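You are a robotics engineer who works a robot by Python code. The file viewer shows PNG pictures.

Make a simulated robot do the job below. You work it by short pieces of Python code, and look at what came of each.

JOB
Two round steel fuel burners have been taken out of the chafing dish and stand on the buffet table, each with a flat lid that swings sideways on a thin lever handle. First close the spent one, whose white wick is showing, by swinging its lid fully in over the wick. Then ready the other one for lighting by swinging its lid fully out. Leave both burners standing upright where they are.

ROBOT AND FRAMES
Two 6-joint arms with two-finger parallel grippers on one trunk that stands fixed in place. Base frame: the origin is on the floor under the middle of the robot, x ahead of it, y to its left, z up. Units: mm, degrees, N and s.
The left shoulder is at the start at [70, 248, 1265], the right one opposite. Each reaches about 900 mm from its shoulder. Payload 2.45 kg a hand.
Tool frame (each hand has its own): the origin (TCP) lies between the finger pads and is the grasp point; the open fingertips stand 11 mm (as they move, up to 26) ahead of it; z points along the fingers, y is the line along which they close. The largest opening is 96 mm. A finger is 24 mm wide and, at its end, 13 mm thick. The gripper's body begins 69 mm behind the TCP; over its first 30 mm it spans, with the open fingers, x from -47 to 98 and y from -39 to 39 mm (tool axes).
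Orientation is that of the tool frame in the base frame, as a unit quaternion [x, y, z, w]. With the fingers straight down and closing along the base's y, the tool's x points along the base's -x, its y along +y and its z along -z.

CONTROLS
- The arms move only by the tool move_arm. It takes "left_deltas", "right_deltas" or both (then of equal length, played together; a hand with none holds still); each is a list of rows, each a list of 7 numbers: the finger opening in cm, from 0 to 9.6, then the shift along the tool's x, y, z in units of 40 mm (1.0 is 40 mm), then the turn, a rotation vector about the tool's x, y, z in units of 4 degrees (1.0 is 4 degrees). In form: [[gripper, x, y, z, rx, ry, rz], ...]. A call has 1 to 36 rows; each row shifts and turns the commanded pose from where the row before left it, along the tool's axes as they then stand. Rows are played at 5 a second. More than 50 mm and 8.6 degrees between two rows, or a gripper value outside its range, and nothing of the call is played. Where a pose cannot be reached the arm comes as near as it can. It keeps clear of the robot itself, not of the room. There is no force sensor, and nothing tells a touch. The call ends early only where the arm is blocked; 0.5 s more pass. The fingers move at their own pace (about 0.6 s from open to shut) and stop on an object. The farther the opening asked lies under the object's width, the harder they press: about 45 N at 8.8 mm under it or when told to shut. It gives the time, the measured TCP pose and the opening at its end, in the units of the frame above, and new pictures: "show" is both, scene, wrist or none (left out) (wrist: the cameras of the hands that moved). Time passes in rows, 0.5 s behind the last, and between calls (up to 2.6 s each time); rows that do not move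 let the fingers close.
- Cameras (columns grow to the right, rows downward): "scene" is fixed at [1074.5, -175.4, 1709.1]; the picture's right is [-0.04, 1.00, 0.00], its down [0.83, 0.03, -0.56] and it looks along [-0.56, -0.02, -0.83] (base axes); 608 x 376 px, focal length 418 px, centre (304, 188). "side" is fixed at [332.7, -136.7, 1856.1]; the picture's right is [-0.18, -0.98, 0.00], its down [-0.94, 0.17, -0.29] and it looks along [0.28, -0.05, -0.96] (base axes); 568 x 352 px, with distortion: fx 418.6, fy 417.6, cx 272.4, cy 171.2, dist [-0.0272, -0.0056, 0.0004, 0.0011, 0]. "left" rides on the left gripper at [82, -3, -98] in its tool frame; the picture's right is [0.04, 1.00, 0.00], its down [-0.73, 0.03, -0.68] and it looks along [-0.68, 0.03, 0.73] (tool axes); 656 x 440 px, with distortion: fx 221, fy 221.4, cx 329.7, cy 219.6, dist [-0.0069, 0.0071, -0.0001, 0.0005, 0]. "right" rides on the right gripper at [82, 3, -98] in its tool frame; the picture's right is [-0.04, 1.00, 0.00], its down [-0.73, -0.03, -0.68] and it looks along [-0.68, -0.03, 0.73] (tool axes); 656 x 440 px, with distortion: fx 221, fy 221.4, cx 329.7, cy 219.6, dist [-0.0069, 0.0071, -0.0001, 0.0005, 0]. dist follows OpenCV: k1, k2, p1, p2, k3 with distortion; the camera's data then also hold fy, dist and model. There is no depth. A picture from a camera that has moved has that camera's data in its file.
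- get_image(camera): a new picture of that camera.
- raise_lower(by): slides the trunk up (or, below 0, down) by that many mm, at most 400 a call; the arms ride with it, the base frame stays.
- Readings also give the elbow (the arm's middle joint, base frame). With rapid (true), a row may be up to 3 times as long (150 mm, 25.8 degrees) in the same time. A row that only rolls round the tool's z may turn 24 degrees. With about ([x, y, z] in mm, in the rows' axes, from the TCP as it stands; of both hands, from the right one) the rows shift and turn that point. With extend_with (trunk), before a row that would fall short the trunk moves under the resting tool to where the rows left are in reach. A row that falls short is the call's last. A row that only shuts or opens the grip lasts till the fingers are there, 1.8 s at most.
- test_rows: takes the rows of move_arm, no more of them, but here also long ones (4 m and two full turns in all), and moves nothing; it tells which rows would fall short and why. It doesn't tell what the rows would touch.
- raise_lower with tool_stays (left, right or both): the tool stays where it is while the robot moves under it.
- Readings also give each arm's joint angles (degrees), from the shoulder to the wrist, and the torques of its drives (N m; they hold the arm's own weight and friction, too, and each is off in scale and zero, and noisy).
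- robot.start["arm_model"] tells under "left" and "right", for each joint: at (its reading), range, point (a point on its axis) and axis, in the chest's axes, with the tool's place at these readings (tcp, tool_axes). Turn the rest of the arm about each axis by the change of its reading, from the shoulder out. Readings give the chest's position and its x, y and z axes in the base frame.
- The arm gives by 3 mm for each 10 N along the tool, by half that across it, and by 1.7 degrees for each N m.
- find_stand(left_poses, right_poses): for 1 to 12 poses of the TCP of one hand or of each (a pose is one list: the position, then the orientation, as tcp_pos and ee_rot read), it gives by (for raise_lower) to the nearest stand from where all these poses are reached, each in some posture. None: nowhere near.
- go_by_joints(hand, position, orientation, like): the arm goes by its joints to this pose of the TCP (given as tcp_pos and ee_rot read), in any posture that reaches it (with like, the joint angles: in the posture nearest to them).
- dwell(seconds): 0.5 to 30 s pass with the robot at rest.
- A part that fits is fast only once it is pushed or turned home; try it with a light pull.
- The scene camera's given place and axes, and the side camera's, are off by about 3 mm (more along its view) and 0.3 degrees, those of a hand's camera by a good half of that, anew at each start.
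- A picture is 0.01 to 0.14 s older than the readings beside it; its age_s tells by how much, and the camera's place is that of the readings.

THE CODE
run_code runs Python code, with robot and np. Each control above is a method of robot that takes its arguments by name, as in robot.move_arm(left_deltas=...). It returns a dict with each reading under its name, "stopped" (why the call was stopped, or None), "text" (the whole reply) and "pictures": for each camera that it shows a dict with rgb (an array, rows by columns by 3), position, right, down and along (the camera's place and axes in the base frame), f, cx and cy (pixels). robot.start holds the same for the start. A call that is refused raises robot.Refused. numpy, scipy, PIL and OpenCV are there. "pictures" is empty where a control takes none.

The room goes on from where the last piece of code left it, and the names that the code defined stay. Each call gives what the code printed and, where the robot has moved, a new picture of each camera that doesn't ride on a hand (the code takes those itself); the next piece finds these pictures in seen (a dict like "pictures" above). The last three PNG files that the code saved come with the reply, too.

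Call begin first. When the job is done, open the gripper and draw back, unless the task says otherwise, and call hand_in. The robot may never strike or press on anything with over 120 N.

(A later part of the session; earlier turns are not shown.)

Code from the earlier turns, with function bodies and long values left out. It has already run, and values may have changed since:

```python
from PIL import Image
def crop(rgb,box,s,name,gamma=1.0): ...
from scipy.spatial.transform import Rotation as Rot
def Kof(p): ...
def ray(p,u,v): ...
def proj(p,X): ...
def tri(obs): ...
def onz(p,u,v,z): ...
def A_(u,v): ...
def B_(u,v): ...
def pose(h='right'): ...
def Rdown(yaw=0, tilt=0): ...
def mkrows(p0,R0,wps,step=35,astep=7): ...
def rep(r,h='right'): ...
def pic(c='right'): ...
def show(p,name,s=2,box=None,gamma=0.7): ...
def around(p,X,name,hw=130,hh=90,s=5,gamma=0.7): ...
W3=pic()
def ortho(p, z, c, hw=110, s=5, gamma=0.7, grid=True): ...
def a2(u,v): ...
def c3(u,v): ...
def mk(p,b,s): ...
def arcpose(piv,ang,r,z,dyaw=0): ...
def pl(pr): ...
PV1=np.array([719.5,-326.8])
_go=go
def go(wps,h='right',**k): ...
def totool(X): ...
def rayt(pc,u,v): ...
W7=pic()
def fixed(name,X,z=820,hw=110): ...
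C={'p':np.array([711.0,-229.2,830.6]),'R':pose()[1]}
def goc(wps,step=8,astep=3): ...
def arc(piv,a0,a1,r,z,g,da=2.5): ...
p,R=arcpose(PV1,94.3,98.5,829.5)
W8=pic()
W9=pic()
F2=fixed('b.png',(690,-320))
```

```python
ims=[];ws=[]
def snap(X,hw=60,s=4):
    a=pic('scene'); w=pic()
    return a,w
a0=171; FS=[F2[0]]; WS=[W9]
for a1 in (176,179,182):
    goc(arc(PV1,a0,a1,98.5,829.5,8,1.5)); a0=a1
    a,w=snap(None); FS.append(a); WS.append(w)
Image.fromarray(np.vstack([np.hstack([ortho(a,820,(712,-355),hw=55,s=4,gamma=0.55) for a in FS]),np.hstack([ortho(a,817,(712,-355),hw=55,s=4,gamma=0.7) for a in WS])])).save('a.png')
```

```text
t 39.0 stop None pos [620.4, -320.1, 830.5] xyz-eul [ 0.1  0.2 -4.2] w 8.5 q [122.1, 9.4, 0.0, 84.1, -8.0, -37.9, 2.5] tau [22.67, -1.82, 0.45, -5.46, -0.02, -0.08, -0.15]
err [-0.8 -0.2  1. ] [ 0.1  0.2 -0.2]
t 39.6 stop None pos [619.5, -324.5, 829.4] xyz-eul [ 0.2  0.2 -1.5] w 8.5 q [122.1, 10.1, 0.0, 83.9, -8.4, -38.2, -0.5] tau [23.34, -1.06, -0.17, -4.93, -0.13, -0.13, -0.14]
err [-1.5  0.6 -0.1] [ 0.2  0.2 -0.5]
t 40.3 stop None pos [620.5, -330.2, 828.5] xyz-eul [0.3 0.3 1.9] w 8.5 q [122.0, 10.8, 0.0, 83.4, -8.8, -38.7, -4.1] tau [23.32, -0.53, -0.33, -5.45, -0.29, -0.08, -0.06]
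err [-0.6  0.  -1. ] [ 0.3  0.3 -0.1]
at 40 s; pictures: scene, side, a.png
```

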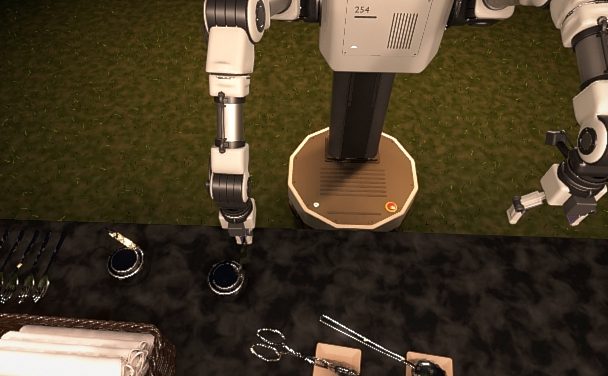

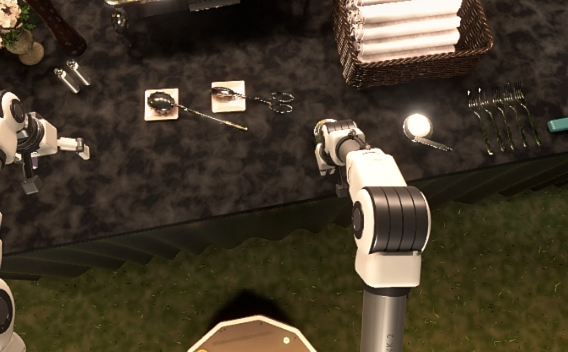

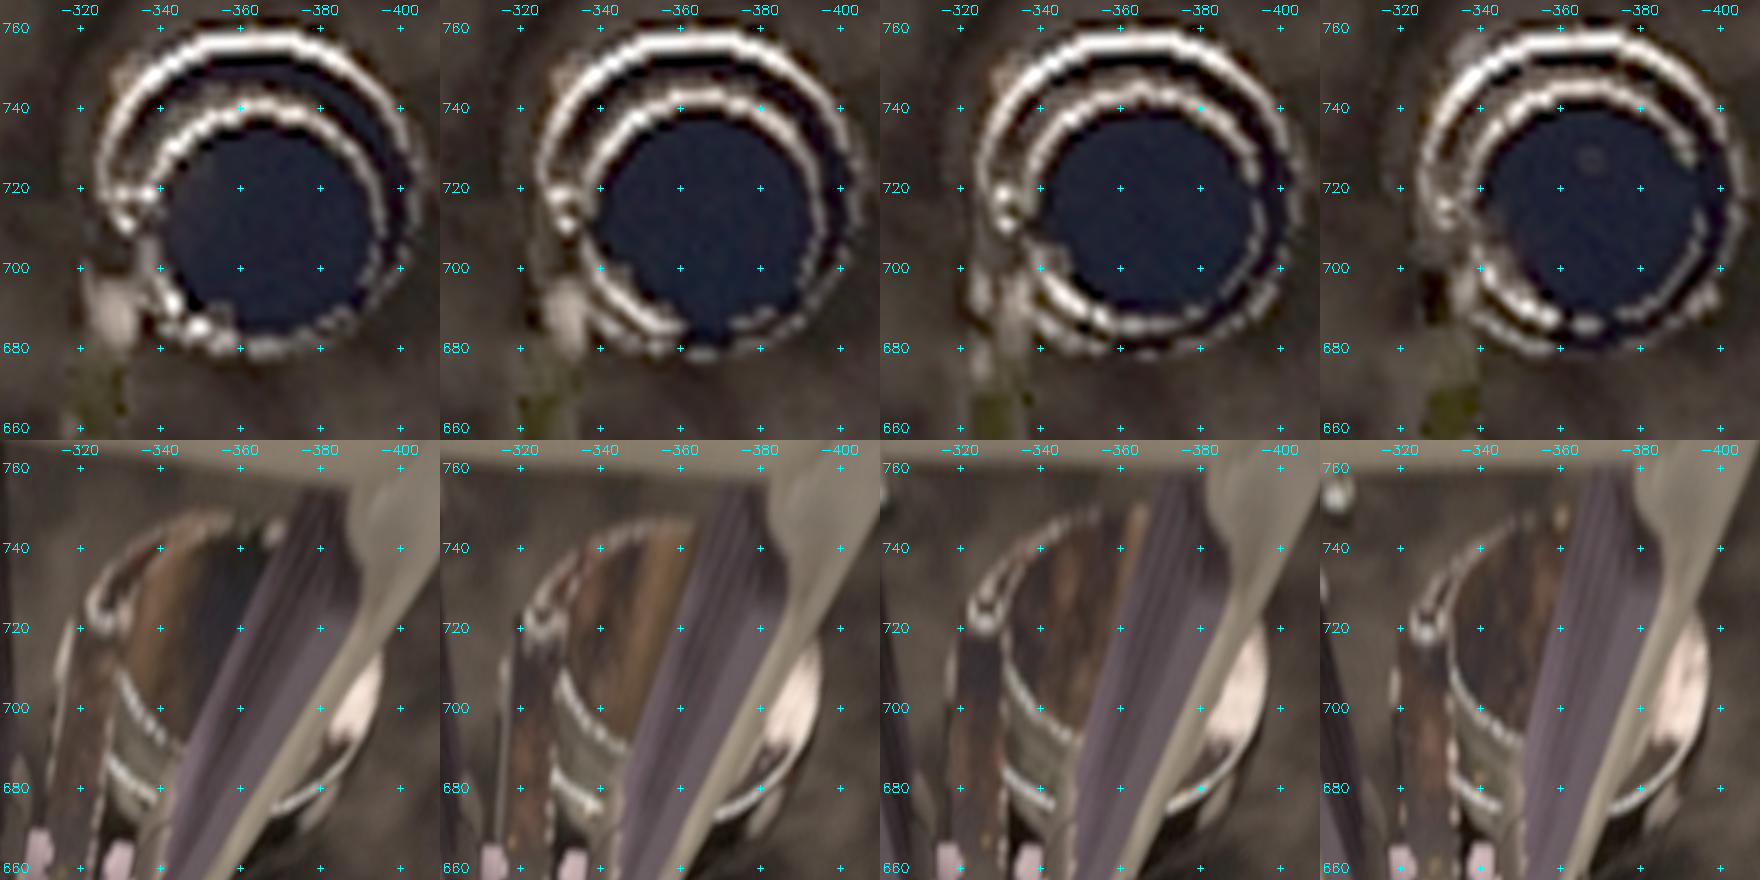

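```python
oo=[ortho(a,820,(712,-355),hw=55,s=4,gamma=1,grid=False).astype(float) for a in FS]
Image.fromarray(np.hstack([np.clip(128+(oo[i+1]-oo[i]),0,255).astype(np.uint8) for i in range(3)])).save('a.png')
p,R=C['p'],C['R']
goc([(p,R,20),(p,R,30),(p,R,30),(p+[0,0,60],R,30)],step=15)
goc([((700,-355,890),Rdown(0),96),((770,-358,885),Rdown(0),96)],step=30)
W10=pic(); around(W10,(700,-350,817),'b.png',hw=90,hh=80,s=6)
Image.fromarray(np.hstack([ortho(W10,z,(712,-355),hw=55,s=6) for z in (811,817)])).save('c.png')
```

```text
t 42.7 stop None pos [621.0, -330.2, 888.7] xyz-eul [-0.1  0.2  1.8] w 29.0 q [128.6, 10.7, 0.0, 84.4, -9.7, -44.1, -3.3] tau [23.49, -2.0, -0.46, -5.65, -0.26, -0.13, -0.15]
err [-0.1  0.  -0.8] [-0.1  0.2 -0.2]
t 44.7 stop None pos [755.1, -359.5, 884.8] xyz-eul [ 0.2  0.1 -0.3] w 96.2 q [95.4, 9.4, 0.0, 11.5, -0.7, -83.7, -9.0] tau [28.67, -0.23, 0.17, -7.33, -0.14, -0.03, -0.13]
err [-14.9  -1.5  -0.2] [ 0.2  0.1 -0.3]
b.png (252, -8, 432, 151) 6
at 45 s; pictures: scene, side, a.png, b.png, c.png
```

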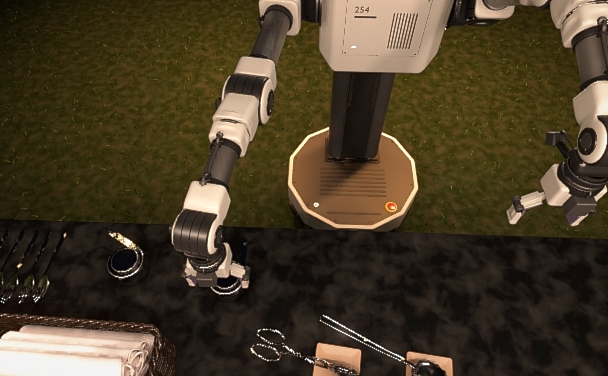

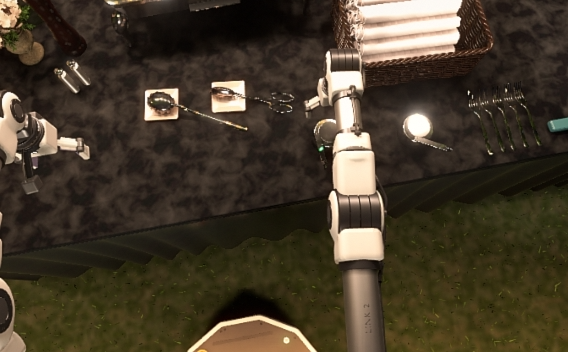

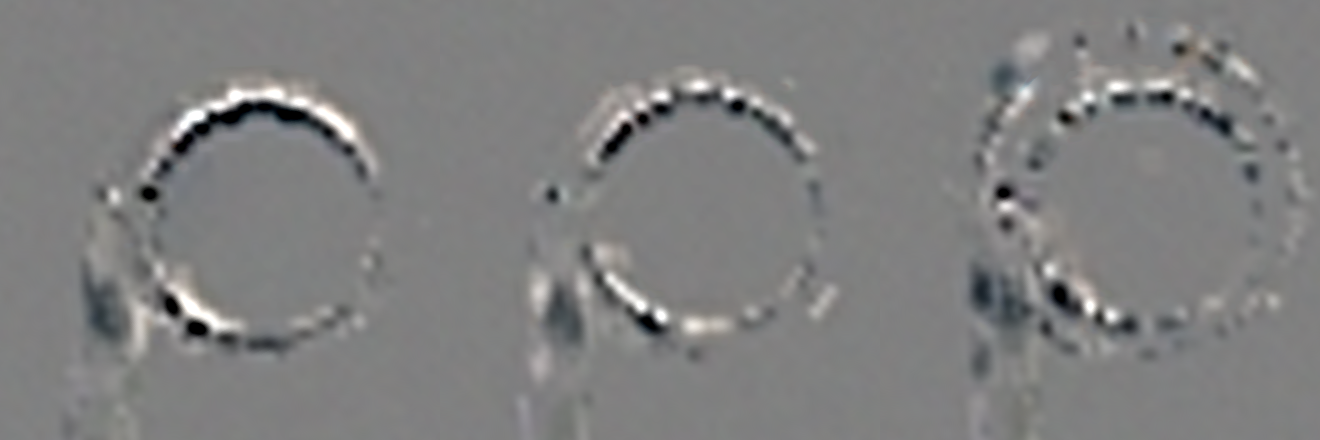

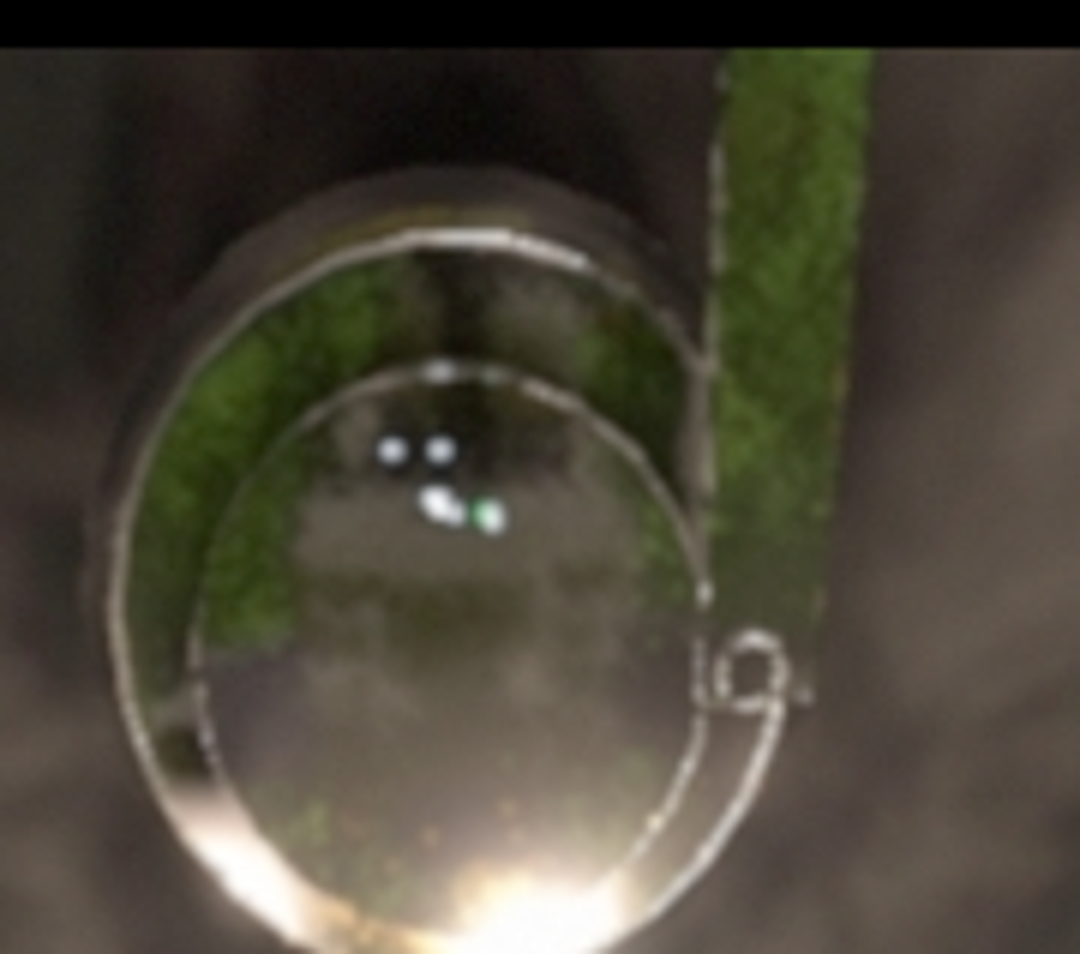

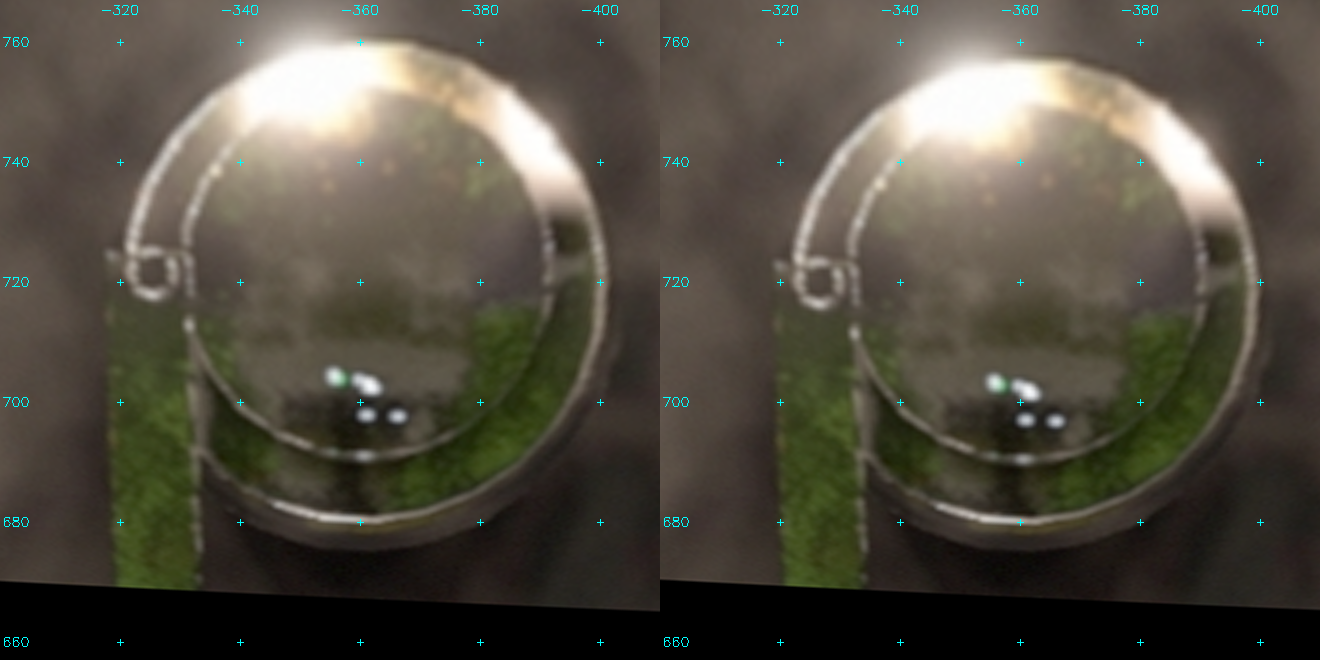

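```python
go([((700,-360,900),Rdown(0),96),((620,-480,920),Rdown(30),30)])
PV2=np.array([660.7,-582.0])
def arc2pose(ang,r,z,lean,piv=None):
    # fingertip contact point (16 mm ahead of the TCP) stays on the arc; lean about tool x
    piv=PV2 if piv is None else piv
    p,R=arcpose(piv,ang,r,z-16)
    R=R*Rot.from_euler('x',lean,degrees=True)
    return p-R.apply([0,0,16]),R
for lean in (-12,12):
    p,R=arc2pose(240,98.5,829.5,lean); print(lean,p,p-R.apply([0,0,200]))
for lean in (4,8,12,16,-4,-8,-12,-16):
    print(lean,robot.find_stand(right_poses=[pl(arc2pose(a,98.5,z,lean)) for a in (243,230,200,140) for z in (826,880)])['text'])
```

```text
t 46.9 stop None pos [616.6, -479.5, 921.0] xyz-eul [ 0.  0. 30.] w 30.1 q [130.1, 27.7, 0.0, 73.3, -21.4, -55.0, -39.4] tau [21.09, -6.17, -0.06, -6.34, -0.27, -0.14, -0.04]
-12 [ 614.3 -669.   829.2] [ 650.3 -689.8 1024.8]
12 [ 608.6 -665.6  829.2] [ 572.6 -644.8 1024.8]
4 by: None
8 by: None
12 by: 0.0
16 by: 0.0
-4 by: None
-8 by: None
-12 by: None
-16 by: None
at 47 s; pictures: scene, side
```

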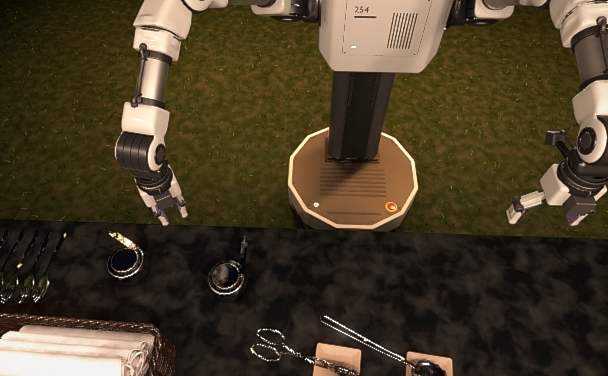

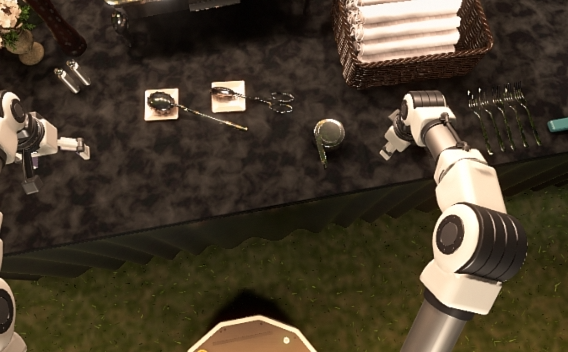

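```python
def lean2(a): return float(np.interp(a,[195,236],[0,15]))
def ap2(a,z=829.5,r=98.5): return arc2pose(a,r,z,lean2(a))
wps=[ap2(240.3,900)+(30,),ap2(240.3,829.5)+(30,)]+[ap2(a)+(12,) for a in np.arange(235,125,-7)]
go(wps,test=True)
go([ap2(240.3,900)+(30,)])
go([ap2(240.3,870)+(30,)],step=15)
V3=pic(); around(V3,(635,-625,817),'a.png',hw=80,hh=80,s=6)
Image.fromarray(ortho(V3,817,(650,-620),hw=90,s=5)).save('b.png')
G0=fixed('c.png',(650,-590))
```

```text
every row is in reach
t 49.3 stop None pos [608.8, -664.8, 903.3] xyz-eul [-14.9   0.3  60.2] w 30.1 q [127.3, 44.5, 0.0, 60.9, -31.7, -46.0, -81.7] tau [19.46, -9.76, 0.49, -6.39, -0.2, 0.25, -0.12]
t 50.4 stop None pos [608.4, -665.9, 868.7] xyz-eul [-15.2  -0.1  60.3] w 30.1 q [123.4, 44.6, 0.0, 60.9, -29.4, -42.1, -82.8] tau [20.22, -8.7, 0.31, -6.57, -0.21, 0.27, -0.1]
a.png (264, 133, 424, 293) 6
at 50 s; pictures: scene, side, a.png, b.png, c.png
```

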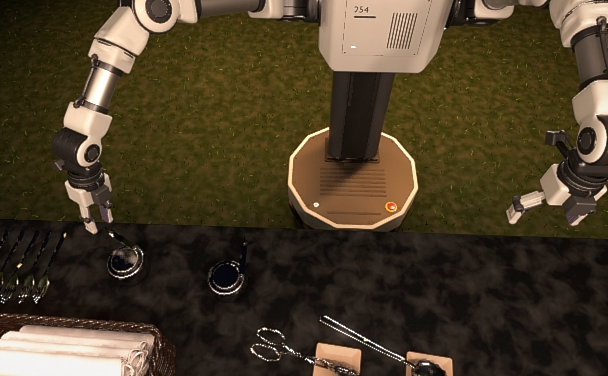

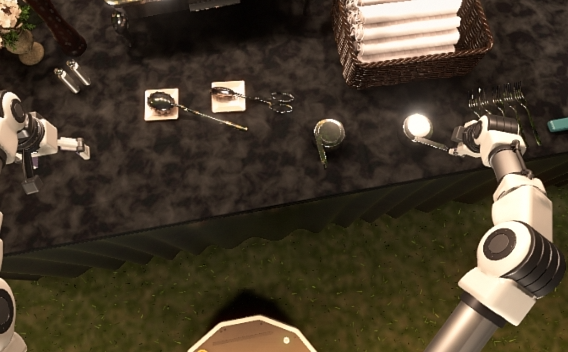

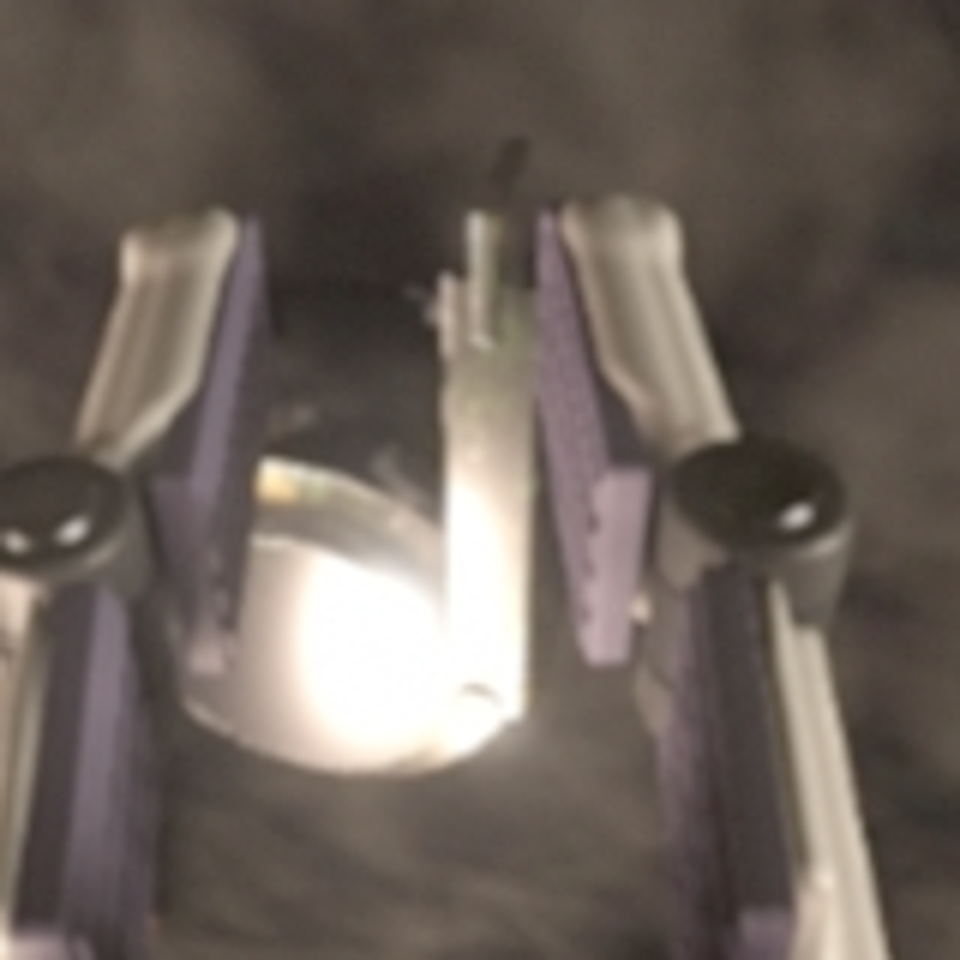

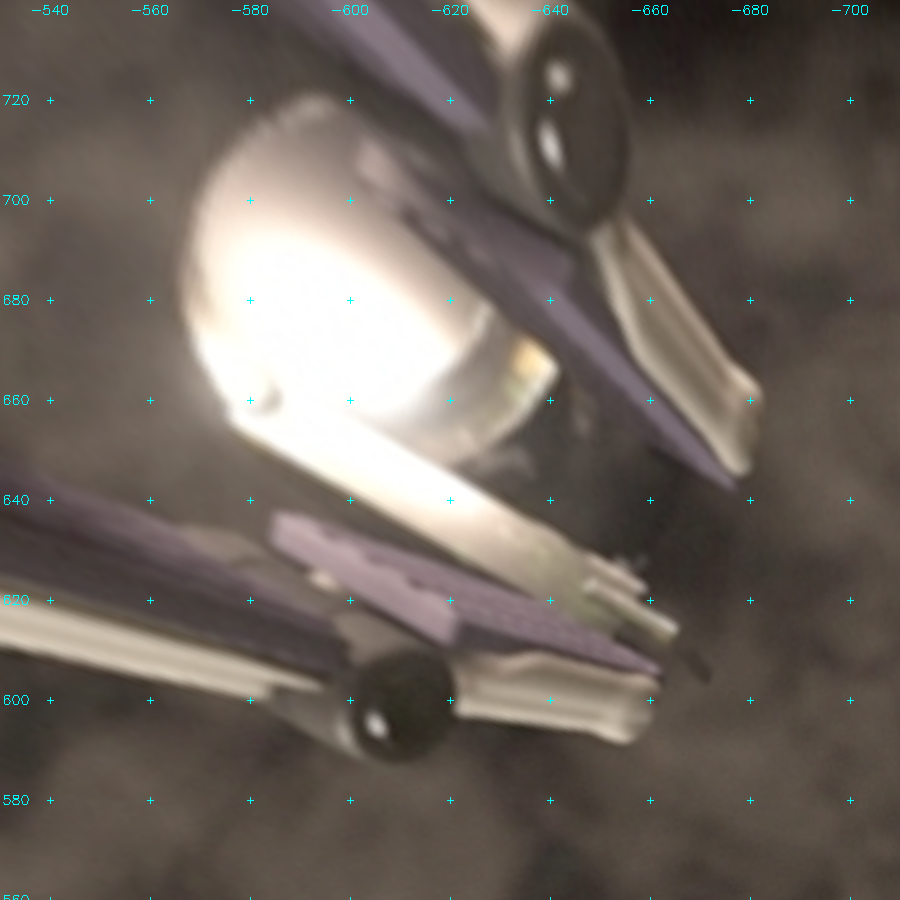

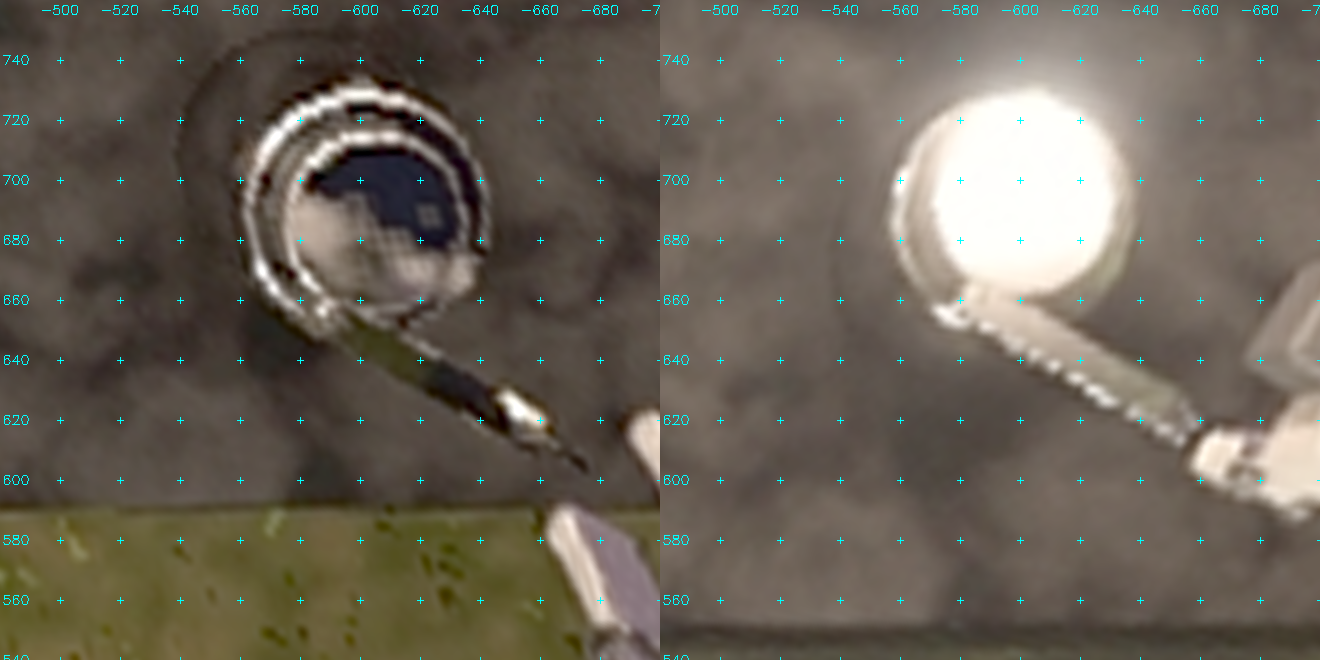

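```python
p,R=pose(); t=ap2(240.3,870)
C['p']=np.array([608.3,-665.6,869.3]); C['R']=t[1]
goc([ap2(240.3,829.5)+(30,)],step=8)
V4=pic(); around(V4,(630,-635,817),'a.png',hw=80,hh=80,s=6)
```

```text
t 51.9 stop None pos [610.7, -666.5, 826.3] xyz-eul [-15.   -0.   60.3] w 30.1 q [117.6, 44.0, 0.0, 59.6, -25.0, -38.1, -85.3] tau [20.46, -6.87, 0.22, -6.43, -0.31, 0.34, -0.02]
err [ 2.4 -1.  -2.7] [ 0.  -0.1  0. ]
a.png (252, 159, 412, 319) 6
at 52 s; pictures: scene, side, a.png
```

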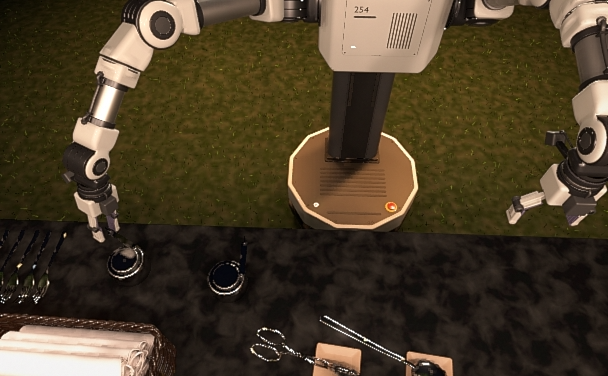

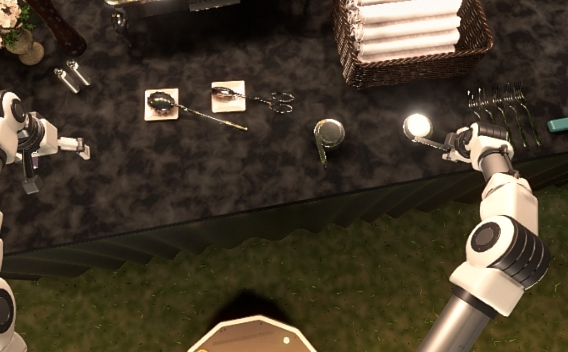

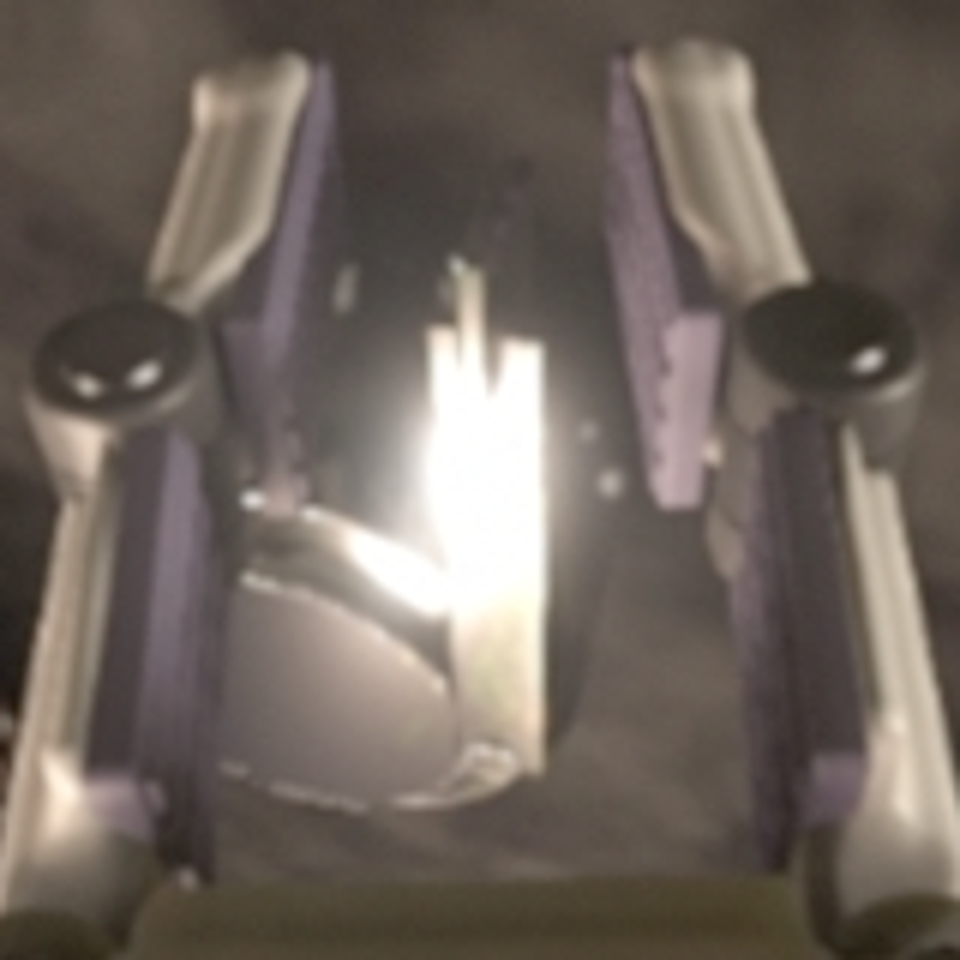

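```python
C['p']=C['p']+np.array([1.6,-0.7,-2.0])
t=ap2(240.0)
goc([t+(22,),t+(14,),t+(14,)])
goc([ap2(a)+(14,) for a in np.arange(238,219,-2)])
V5=pic(); around(V5,(625,-620,817),'a.png',hw=80,hh=80,s=6)
G1=fixed('b.png',(650,-590))
```

```text
t 52.6 stop None pos [609.1, -664.7, 829.0] xyz-eul [-15.   -0.   60.3] w 14.1 q [118.3, 44.3, 0.0, 60.4, -25.9, -38.0, -84.6] tau [19.66, -8.03, 0.06, -6.72, -0.03, 0.19, -0.18]
err [1.2 0.5 0. ] [ 0.  -0.1  0.3]
t 55.1 stop None pos [584.5, -642.7, 829.8] xyz-eul [-9.3 -0.  40.1] w 14.1 q [120.8, 43.4, 0.0, 64.9, -32.9, -43.3, -57.6] tau [20.63, -8.29, 0.2, -6.06, -0.24, 0.2, -0.16]
err [0.9 0.7 0.5] [-0.1 -0.1  0.1]
a.png (242, 165, 402, 325) 6
at 55 s; pictures: scene, side, a.png, b.png
```

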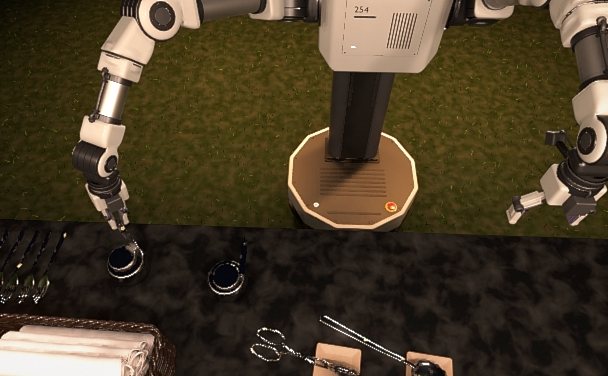

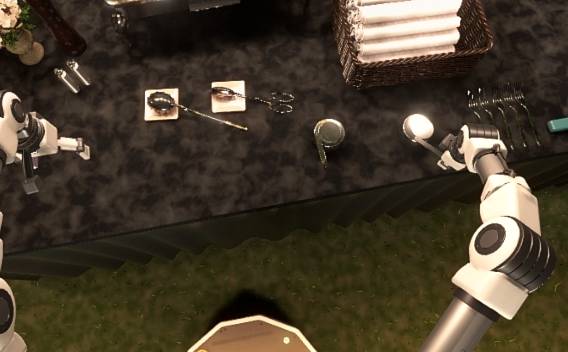

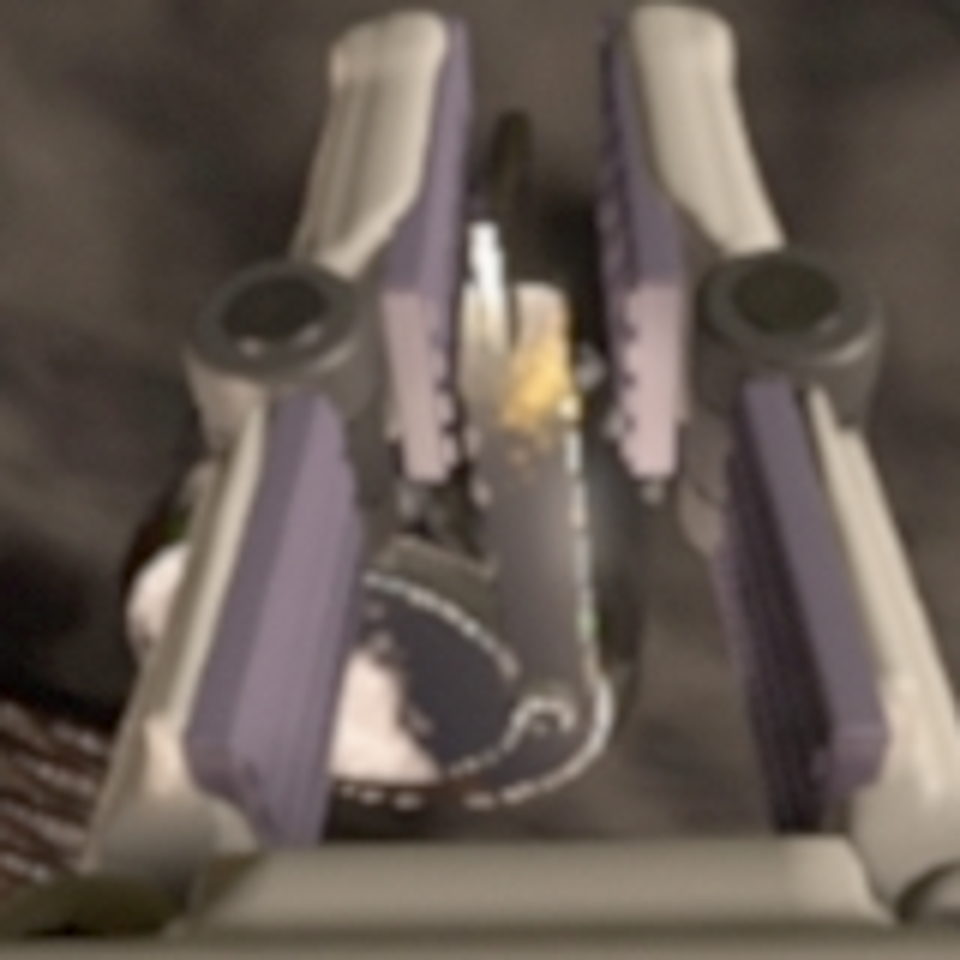

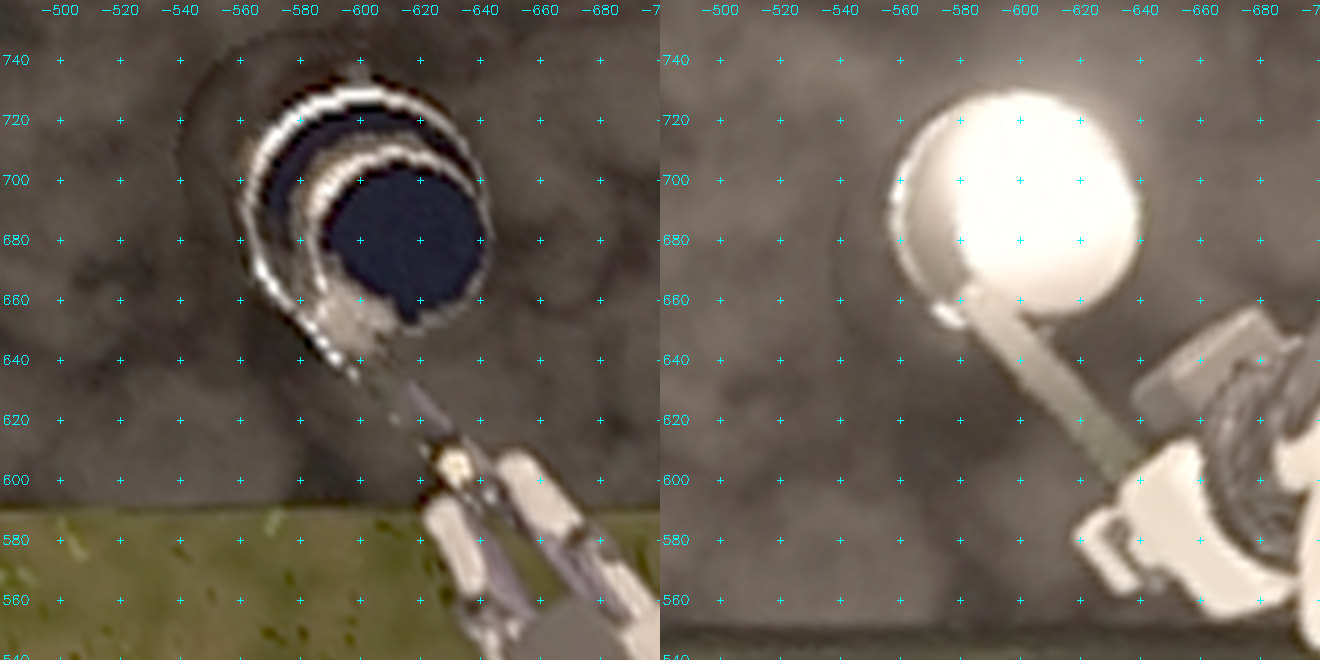

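```python
goc([ap2(a)+(14,) for a in np.linspace(217.5,162,23)])
GS=[pic('scene')]; VS=[pic()]
for a1 in (159,156,153):
    goc([ap2(a1+1.5)+(14,),ap2(a1)+(14,)])
    GS.append(pic('scene')); VS.append(pic())
def strip(GS,name,first=None):
    oo=[ortho(a,820,(675,-605),hw=60,s=3,gamma=1,grid=False).astype(float) for a in [first or G1[0]]+GS]
    Image.fromarray(np.vstack([np.hstack([ortho(a,820,(675,-605),hw=60,s=3,gamma=0.55) for a in GS]),np.hstack([np.clip(128+(oo[i+1]-oo[i]),0,255).astype(np.uint8) for i in range(len(GS))])])).save(name)
strip(GS,'a.png')
around(VS[-1],(640,-575,817),'b.png',hw=80,hh=80,s=6)
```

```text
t 60.2 stop None pos [567.8, -551.2, 831.4] xyz-eul [ -0.2  -0.  -17.6] w 14.1 q [124.8, 38.8, 0.0, 76.3, -30.1, -45.8, 5.9] tau [19.74, -7.75, -0.31, -5.59, -0.02, -0.16, -0.09]
err [0.8 0.4 1.9] [-0.2  0.   0.4]
t 60.9 stop None pos [569.1, -547.3, 830.0] xyz-eul [  0.   -0.2 -20.8] w 14.1 q [124.8, 38.5, 0.0, 76.8, -29.8, -45.2, 9.4] tau [20.22, -7.67, -0.21, -4.69, -0.19, 0.0, -0.06]
err [ 0.4 -0.6  0.5] [-0.  -0.2  0.2]
t 61.8 stop None pos [571.8, -542.1, 828.6] xyz-eul [  0.   -0.2 -23.8] w 14.1 q [124.7, 38.0, 0.0, 76.8, -29.2, -45.2, 12.4] tau [20.78, -7.02, -0.07, -4.57, -0.22, 0.04, -0.11]
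err [ 1.1 -0.2 -0.9] [-0.  -0.2  0.2]
t 62.5 stop None pos [572.9, -536.7, 828.9] xyz-eul [  0.1   0.  -26.7] w 14.1 q [124.3, 37.2, 0.0, 76.8, -28.4, -45.1, 15.5] tau [19.75, -6.83, -0.15, -5.09, 0.02, -0.19, -0.04]
err [-0.   0.6 -0.6] [ 0.1 -0.   0.3]
b.png (249, 187, 409, 347) 6
at 63 s; pictures: scene, side, a.png, b.png
```

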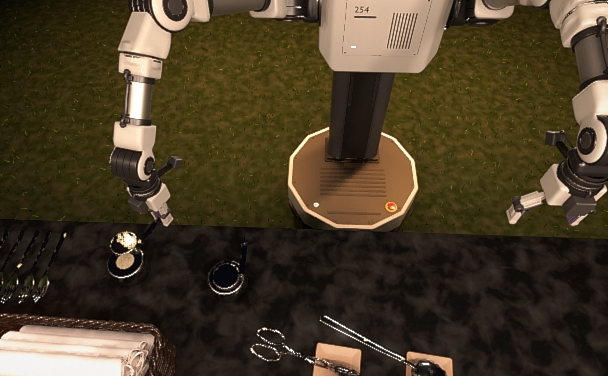

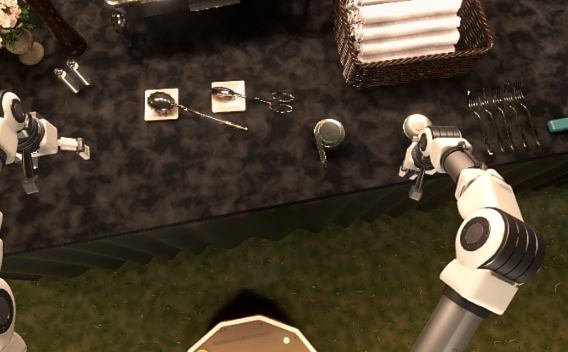

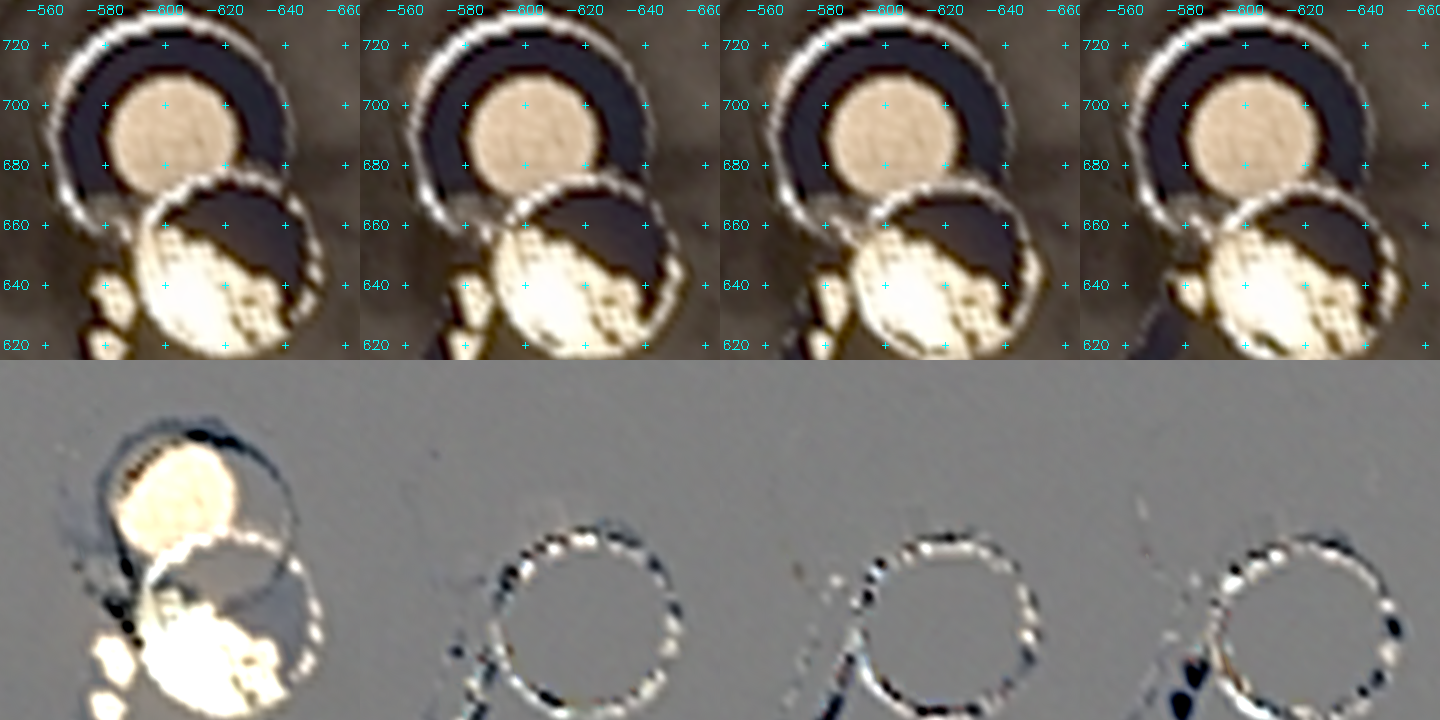

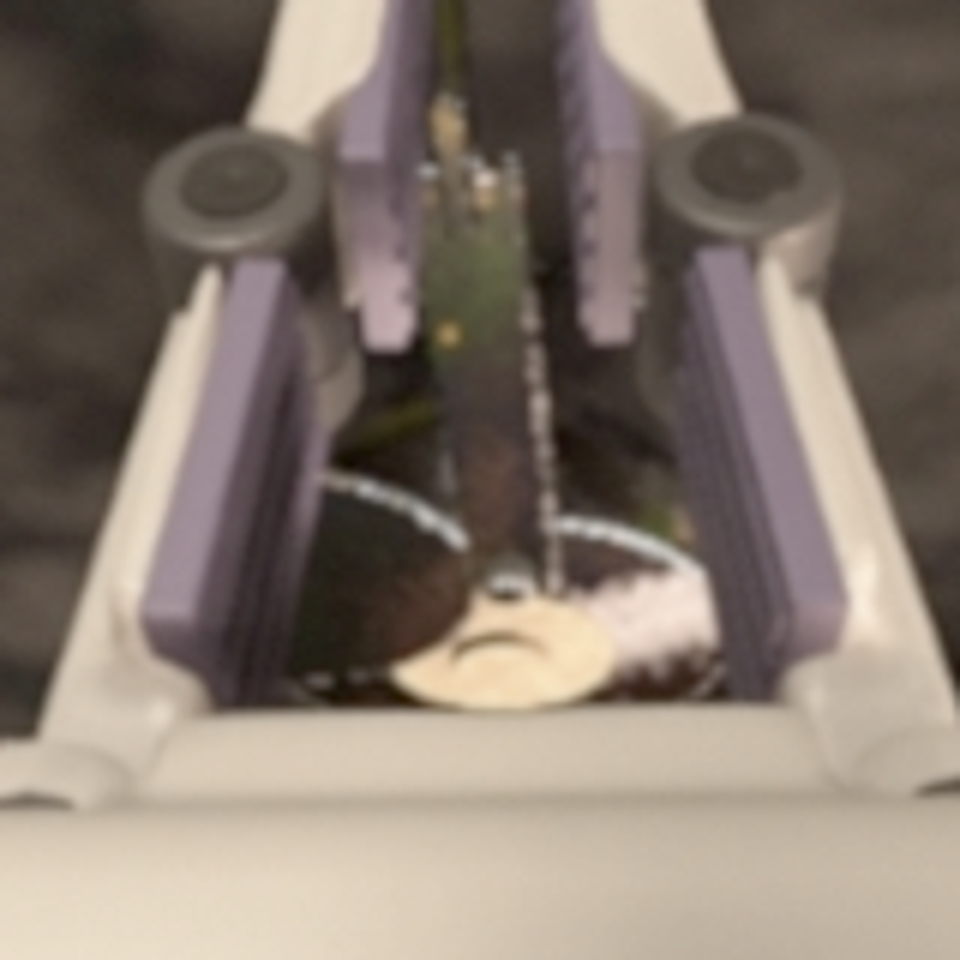

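```python
def rimdiff(a,b):
    oa,ob=[ortho(x,820,(675,-605),hw=60,s=3,gamma=1,grid=False).astype(float)[:130] for x in (a,b)]
    return float(np.sqrt(np.mean((oa-ob)**2)))
print([round(rimdiff(GS[i],GS[i+1]),2) for i in range(3)])
prev=GS[-1]; GS2=[]; a1=153
for k in range(6):
    a1-=2.5
    goc([ap2(a1+1.25)+(14,),ap2(a1)+(14,)])
    g=pic('scene'); d=rimdiff(GS2[-1] if GS2 else prev,g); GS2.append(g); print(a1,'rimdiff',d)
    if d>3.0: break
strip(GS2[-4:],'a.png',first=([prev]+GS2)[-len(GS2[-4:])-1])
```

```text
[1.26, 1.11, 1.21]
t 63.2 stop None pos [573.8, -533.3, 828.1] xyz-eul [ -0.3  -0.2 -29.1] w 14.1 q [124.1, 36.5, 0.0, 76.9, -28.5, -44.9, 18.5] tau [20.0, -7.51, -0.15, -5.0, -0.11, 0.05, -0.07]
err [-1.2  0.2 -1.4] [-0.4 -0.   0.4]
150.5 rimdiff 7.946758822531095
at 63 s; pictures: scene, side, a.png
```

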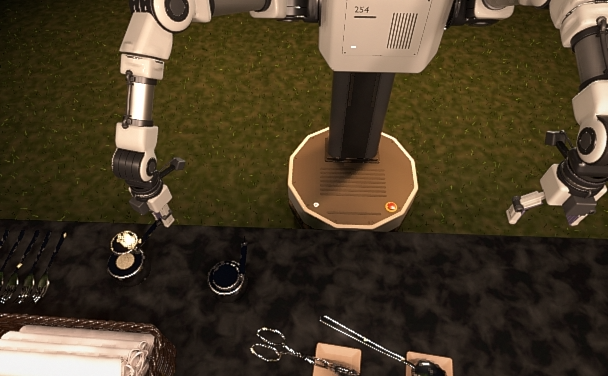

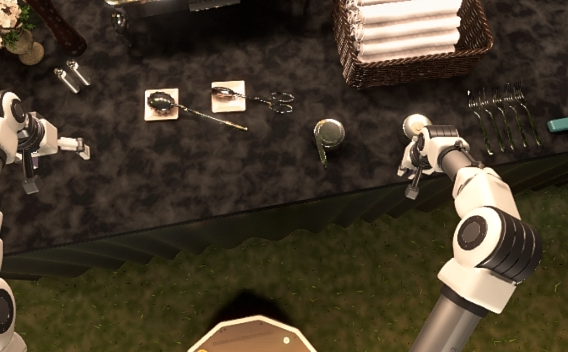

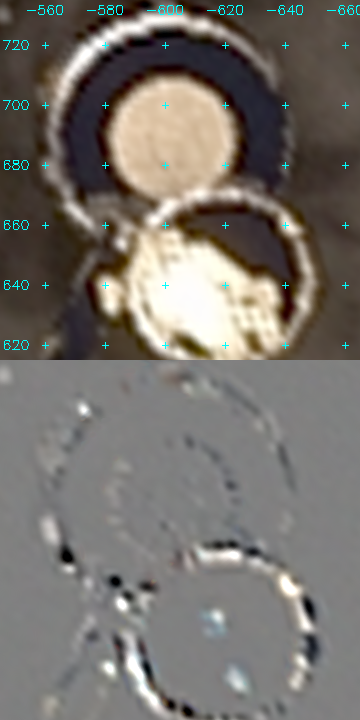

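```python
p,R=C['p'],C['R']
goc([(p,R,22),(p,R,30),(p,R,30),(p+[0,0,65],R,30)],step=15)
Rv=Rdown(-29)*Rot.from_euler('y',-0,degrees=True)
go([((665,-575,890),Rdown(-29),96)])
V6=pic()
Image.fromarray(ortho(V6,815,(655,-585),hw=90,s=5)).save('a.png')
Image.fromarray(ortho(W3,815,(710,-325),hw=90,s=5)).save('b.png')
```

```text
t 65.7 stop None pos [575.1, -533.2, 894.3] xyz-eul [  0.   -0.5 -29.2] w 30.1 q [132.4, 37.1, 0.0, 78.3, -31.2, -51.4, 20.2] tau [19.2, -8.96, 0.06, -5.57, -0.12, -0.1, -0.11]
err [ 0.1  0.3 -0.2] [-0.2 -0.4  0.3]
t 66.9 stop None pos [664.3, -575.3, 891.4] xyz-eul [ -0.    0.6 -29.1] w 95.4 q [107.8, 30.1, 0.0, 33.3, -9.2, -72.8, 3.0] tau [24.39, -2.72, 0.08, -7.09, -0.15, 0.04, -0.11]
at 67 s; pictures: scene, side, a.png, b.png
```

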